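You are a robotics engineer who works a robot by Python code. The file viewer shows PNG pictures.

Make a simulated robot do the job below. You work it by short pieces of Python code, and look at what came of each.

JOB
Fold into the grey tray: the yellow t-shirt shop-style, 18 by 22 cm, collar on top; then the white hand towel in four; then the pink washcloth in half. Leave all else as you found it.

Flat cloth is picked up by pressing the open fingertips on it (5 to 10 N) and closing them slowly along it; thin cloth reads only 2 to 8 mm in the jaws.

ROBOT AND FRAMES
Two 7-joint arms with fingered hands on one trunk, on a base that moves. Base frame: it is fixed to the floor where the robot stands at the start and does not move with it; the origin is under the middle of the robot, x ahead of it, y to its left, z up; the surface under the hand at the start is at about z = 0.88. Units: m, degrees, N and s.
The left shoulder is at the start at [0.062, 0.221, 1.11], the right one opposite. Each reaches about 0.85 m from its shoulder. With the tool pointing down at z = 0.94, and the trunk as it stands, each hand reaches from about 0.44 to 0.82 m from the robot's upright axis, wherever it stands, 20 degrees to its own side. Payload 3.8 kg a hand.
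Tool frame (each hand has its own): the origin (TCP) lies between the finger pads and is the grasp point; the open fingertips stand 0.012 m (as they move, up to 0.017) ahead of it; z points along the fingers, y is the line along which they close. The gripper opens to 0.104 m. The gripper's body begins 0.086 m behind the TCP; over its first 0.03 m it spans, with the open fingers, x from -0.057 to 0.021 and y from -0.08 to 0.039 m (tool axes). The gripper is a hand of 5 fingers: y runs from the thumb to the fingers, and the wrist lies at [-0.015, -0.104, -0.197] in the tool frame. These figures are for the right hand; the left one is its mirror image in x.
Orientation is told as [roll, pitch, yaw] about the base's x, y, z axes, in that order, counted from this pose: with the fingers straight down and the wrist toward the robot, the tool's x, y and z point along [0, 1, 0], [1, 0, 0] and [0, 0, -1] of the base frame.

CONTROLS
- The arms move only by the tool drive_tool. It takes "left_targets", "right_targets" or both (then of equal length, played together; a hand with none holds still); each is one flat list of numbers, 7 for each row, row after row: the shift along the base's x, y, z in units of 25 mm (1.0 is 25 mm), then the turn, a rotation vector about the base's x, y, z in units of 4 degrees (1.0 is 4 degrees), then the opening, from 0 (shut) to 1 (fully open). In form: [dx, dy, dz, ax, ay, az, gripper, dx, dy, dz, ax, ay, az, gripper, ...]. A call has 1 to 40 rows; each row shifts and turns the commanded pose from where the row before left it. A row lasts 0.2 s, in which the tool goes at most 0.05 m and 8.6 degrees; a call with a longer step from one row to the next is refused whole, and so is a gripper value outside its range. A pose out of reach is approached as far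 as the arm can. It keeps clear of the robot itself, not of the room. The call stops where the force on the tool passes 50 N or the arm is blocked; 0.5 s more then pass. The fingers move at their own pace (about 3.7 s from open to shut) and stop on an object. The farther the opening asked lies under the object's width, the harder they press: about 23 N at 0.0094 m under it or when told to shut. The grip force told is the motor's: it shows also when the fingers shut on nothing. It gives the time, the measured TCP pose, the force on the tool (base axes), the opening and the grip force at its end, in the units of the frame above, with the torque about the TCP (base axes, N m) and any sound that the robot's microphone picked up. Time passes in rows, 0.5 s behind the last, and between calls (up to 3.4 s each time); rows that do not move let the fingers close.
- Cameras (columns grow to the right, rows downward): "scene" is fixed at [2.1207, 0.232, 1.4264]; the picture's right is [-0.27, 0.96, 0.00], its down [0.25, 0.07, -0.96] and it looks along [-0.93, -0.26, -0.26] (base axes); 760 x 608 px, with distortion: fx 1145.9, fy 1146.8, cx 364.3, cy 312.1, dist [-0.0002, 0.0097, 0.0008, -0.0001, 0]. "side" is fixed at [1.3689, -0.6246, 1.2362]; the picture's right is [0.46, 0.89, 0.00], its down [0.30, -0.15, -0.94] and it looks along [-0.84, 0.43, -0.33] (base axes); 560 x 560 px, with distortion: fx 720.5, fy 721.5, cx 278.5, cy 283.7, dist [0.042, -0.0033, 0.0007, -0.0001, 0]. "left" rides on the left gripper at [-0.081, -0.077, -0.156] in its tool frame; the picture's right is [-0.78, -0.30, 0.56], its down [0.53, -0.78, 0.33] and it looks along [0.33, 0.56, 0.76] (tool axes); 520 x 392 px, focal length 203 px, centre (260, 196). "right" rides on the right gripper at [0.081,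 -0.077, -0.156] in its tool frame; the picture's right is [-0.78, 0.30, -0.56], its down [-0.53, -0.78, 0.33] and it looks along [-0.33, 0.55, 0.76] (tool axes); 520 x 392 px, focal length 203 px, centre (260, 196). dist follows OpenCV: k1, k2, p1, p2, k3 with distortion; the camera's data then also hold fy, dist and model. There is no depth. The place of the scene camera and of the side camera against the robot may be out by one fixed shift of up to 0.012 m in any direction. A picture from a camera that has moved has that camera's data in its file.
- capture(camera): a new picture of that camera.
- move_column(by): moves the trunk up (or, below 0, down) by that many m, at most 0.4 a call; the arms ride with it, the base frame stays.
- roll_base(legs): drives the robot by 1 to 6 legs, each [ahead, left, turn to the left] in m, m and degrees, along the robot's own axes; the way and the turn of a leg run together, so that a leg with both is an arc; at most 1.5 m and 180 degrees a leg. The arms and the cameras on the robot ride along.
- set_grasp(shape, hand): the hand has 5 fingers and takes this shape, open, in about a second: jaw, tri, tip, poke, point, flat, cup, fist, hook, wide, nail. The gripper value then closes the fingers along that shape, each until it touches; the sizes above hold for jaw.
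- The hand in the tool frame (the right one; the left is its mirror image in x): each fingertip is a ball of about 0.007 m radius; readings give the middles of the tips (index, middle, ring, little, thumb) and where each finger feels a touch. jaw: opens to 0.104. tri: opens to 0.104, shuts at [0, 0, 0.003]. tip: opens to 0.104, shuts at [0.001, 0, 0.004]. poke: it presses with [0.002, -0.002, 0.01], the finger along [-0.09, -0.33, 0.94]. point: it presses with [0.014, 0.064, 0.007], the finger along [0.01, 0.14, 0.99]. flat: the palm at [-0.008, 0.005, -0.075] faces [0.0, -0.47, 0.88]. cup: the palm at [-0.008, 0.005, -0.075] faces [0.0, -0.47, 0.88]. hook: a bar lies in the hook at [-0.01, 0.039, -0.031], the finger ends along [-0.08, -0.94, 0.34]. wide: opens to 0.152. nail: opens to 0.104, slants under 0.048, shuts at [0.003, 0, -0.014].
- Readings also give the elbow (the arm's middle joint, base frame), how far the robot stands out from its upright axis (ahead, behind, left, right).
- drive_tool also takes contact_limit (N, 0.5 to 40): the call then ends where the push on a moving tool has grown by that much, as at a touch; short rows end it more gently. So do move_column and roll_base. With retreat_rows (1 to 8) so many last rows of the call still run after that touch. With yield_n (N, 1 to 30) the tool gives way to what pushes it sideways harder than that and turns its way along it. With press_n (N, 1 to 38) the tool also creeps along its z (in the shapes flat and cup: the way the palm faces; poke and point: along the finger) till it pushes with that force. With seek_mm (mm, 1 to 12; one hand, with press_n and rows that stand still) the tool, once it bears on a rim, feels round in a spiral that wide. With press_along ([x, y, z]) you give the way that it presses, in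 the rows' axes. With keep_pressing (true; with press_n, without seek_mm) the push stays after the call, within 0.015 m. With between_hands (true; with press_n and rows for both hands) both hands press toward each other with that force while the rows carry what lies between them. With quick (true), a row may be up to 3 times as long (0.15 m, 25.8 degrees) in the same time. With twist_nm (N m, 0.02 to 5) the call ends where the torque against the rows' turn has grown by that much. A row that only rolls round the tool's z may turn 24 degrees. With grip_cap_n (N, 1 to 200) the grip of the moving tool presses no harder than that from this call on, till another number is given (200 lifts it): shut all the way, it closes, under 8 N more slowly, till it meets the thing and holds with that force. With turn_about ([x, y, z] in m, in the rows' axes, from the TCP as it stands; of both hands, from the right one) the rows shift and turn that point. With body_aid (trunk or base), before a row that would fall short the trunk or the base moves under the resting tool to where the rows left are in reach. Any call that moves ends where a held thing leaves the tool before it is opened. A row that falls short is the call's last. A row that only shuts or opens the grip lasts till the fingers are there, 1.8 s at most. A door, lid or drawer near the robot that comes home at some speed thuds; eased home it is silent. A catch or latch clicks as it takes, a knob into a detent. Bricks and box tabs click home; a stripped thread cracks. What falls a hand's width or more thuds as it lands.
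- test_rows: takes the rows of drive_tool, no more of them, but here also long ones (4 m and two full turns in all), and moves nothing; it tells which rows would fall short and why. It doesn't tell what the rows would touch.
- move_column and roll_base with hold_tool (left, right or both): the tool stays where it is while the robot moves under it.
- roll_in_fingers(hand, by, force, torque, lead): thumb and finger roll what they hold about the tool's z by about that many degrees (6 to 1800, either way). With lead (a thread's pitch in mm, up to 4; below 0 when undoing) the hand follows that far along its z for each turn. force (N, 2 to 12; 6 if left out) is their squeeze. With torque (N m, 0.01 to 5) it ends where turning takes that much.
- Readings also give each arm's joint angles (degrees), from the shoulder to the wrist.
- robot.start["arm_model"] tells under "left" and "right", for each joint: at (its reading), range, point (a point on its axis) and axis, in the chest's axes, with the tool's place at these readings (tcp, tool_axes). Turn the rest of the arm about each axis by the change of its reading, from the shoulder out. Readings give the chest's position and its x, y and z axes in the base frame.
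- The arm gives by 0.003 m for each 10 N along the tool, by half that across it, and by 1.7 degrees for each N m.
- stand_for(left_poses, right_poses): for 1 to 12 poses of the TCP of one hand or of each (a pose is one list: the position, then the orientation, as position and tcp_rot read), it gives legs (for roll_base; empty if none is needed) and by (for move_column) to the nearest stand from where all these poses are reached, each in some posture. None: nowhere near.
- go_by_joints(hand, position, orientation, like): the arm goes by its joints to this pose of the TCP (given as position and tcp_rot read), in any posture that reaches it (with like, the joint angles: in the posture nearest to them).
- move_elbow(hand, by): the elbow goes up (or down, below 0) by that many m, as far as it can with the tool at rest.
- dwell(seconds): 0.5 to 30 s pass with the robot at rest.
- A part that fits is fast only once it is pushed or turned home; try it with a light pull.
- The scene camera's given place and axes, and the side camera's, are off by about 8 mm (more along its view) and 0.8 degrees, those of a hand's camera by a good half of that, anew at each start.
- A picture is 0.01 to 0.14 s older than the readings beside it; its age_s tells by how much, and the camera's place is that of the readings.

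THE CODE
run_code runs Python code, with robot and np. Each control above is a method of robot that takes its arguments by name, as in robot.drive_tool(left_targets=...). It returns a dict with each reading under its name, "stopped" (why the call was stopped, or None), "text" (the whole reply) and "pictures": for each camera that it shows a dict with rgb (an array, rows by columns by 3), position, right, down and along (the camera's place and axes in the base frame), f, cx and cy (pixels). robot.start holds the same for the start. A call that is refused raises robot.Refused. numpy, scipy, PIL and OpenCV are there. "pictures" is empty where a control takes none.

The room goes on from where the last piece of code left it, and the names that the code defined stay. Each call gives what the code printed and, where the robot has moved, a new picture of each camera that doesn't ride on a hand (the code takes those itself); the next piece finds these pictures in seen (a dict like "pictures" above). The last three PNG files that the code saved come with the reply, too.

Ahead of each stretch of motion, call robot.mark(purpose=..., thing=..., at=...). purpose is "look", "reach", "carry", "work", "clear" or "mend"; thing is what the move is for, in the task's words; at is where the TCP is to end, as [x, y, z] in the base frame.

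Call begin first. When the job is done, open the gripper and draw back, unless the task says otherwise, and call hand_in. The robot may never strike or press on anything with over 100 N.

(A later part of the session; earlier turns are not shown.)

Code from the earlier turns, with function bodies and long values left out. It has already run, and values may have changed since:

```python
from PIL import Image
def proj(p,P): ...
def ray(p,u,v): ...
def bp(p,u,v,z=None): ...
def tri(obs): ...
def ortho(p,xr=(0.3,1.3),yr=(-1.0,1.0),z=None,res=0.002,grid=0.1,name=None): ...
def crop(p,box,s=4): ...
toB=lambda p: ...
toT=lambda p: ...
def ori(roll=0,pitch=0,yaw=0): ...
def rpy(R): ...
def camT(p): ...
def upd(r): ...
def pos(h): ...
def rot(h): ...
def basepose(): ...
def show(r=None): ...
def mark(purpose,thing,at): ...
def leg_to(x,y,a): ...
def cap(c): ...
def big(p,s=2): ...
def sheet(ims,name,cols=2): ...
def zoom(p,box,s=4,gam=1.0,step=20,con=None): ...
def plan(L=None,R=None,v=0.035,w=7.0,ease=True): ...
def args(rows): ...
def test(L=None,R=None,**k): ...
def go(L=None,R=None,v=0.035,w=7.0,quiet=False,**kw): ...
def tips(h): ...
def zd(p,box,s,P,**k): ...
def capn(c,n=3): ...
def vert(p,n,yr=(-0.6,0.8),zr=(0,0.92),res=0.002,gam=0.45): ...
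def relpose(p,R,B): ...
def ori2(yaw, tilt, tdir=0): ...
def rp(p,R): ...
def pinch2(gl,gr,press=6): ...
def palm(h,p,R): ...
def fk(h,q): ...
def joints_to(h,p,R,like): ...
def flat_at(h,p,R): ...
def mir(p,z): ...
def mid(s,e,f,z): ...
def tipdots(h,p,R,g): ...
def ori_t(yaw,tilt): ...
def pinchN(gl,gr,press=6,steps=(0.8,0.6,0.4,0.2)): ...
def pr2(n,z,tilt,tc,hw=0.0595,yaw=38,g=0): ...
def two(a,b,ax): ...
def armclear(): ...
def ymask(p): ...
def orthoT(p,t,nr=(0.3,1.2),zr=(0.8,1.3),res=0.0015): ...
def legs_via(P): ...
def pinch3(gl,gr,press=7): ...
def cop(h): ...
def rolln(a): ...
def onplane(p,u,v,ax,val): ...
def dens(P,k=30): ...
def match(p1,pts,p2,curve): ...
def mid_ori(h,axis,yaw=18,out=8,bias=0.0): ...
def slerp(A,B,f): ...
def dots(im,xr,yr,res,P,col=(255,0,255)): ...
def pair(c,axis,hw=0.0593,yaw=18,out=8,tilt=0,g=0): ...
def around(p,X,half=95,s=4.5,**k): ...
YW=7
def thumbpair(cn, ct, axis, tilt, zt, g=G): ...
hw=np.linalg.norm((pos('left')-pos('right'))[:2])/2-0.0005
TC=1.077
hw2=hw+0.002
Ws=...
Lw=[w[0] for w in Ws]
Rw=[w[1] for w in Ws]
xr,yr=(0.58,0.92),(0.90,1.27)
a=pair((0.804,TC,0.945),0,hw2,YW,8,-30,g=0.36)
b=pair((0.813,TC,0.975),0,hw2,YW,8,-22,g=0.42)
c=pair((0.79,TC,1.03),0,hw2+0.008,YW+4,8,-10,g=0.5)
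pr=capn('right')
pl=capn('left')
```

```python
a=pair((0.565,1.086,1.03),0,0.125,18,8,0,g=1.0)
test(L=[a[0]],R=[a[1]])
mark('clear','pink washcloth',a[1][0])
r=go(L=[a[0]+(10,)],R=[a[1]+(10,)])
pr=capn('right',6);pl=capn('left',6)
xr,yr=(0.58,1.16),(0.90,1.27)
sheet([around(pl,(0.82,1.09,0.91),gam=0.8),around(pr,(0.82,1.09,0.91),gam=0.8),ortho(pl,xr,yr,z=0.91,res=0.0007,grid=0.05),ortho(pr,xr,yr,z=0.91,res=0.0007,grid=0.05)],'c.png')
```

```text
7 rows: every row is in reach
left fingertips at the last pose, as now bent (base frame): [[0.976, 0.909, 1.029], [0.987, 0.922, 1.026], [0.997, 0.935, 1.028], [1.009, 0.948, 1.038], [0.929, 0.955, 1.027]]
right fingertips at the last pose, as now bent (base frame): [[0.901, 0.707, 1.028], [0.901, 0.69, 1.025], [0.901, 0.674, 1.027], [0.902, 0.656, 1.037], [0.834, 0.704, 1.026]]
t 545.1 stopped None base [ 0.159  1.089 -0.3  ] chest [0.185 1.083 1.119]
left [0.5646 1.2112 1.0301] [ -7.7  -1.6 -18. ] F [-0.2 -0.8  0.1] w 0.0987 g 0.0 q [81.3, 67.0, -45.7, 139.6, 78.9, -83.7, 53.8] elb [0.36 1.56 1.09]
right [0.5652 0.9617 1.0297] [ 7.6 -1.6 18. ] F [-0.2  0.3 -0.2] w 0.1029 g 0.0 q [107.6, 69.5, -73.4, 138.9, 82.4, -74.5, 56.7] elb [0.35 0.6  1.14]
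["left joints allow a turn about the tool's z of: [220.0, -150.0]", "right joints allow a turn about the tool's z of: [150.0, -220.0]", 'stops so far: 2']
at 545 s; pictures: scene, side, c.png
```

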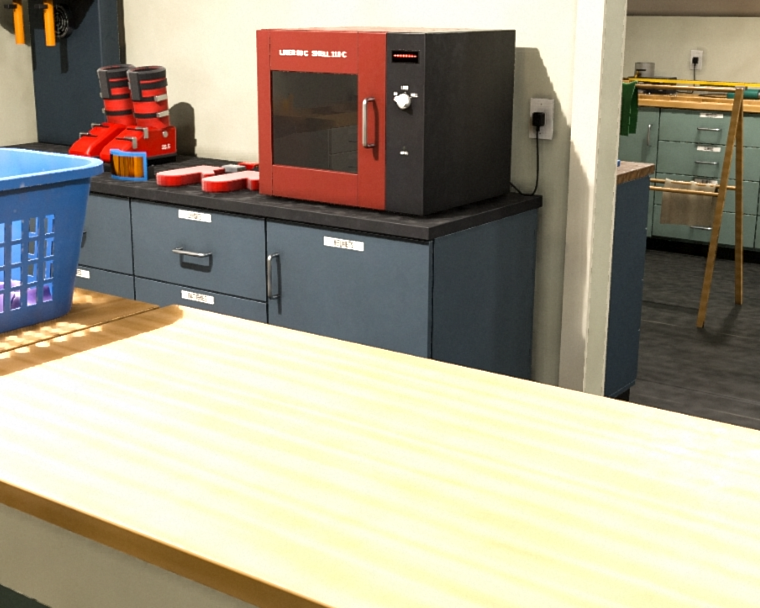

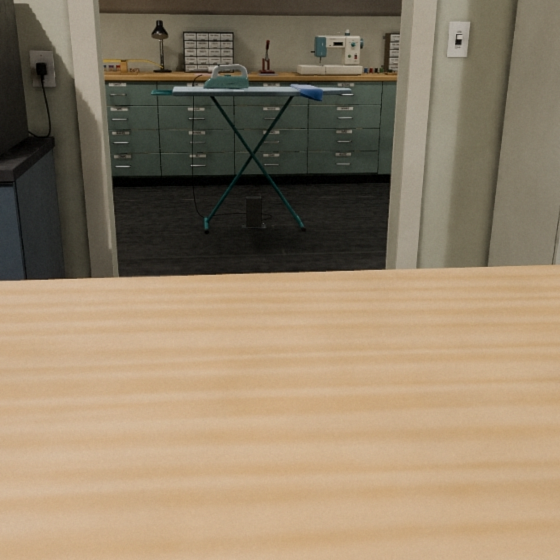

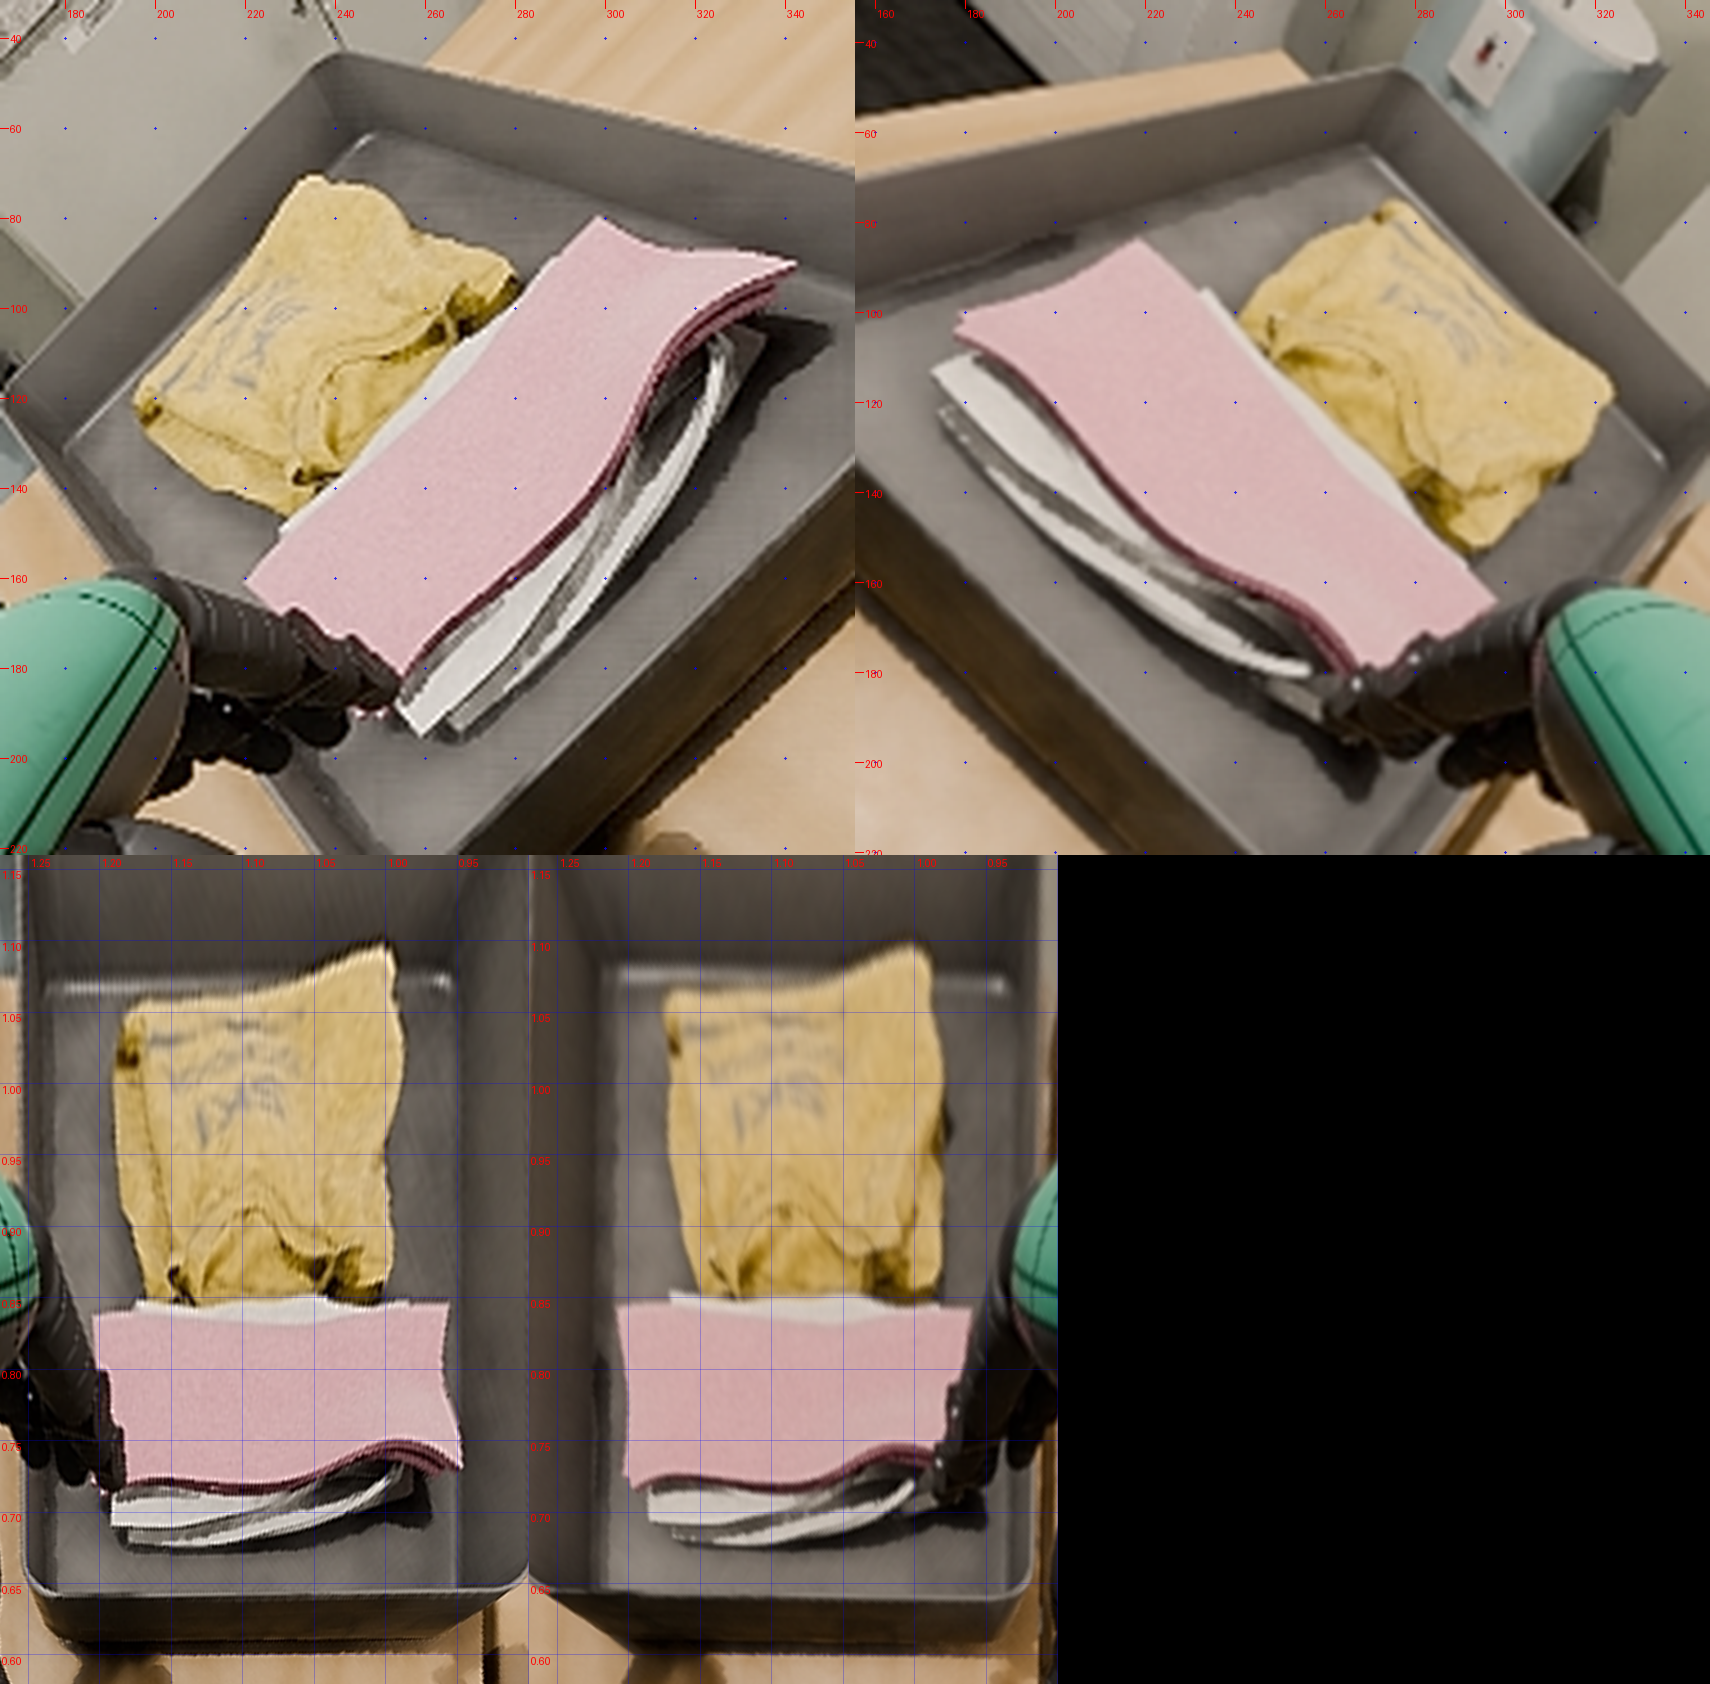

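Request:
hand_in()

```text
Handed in.
```

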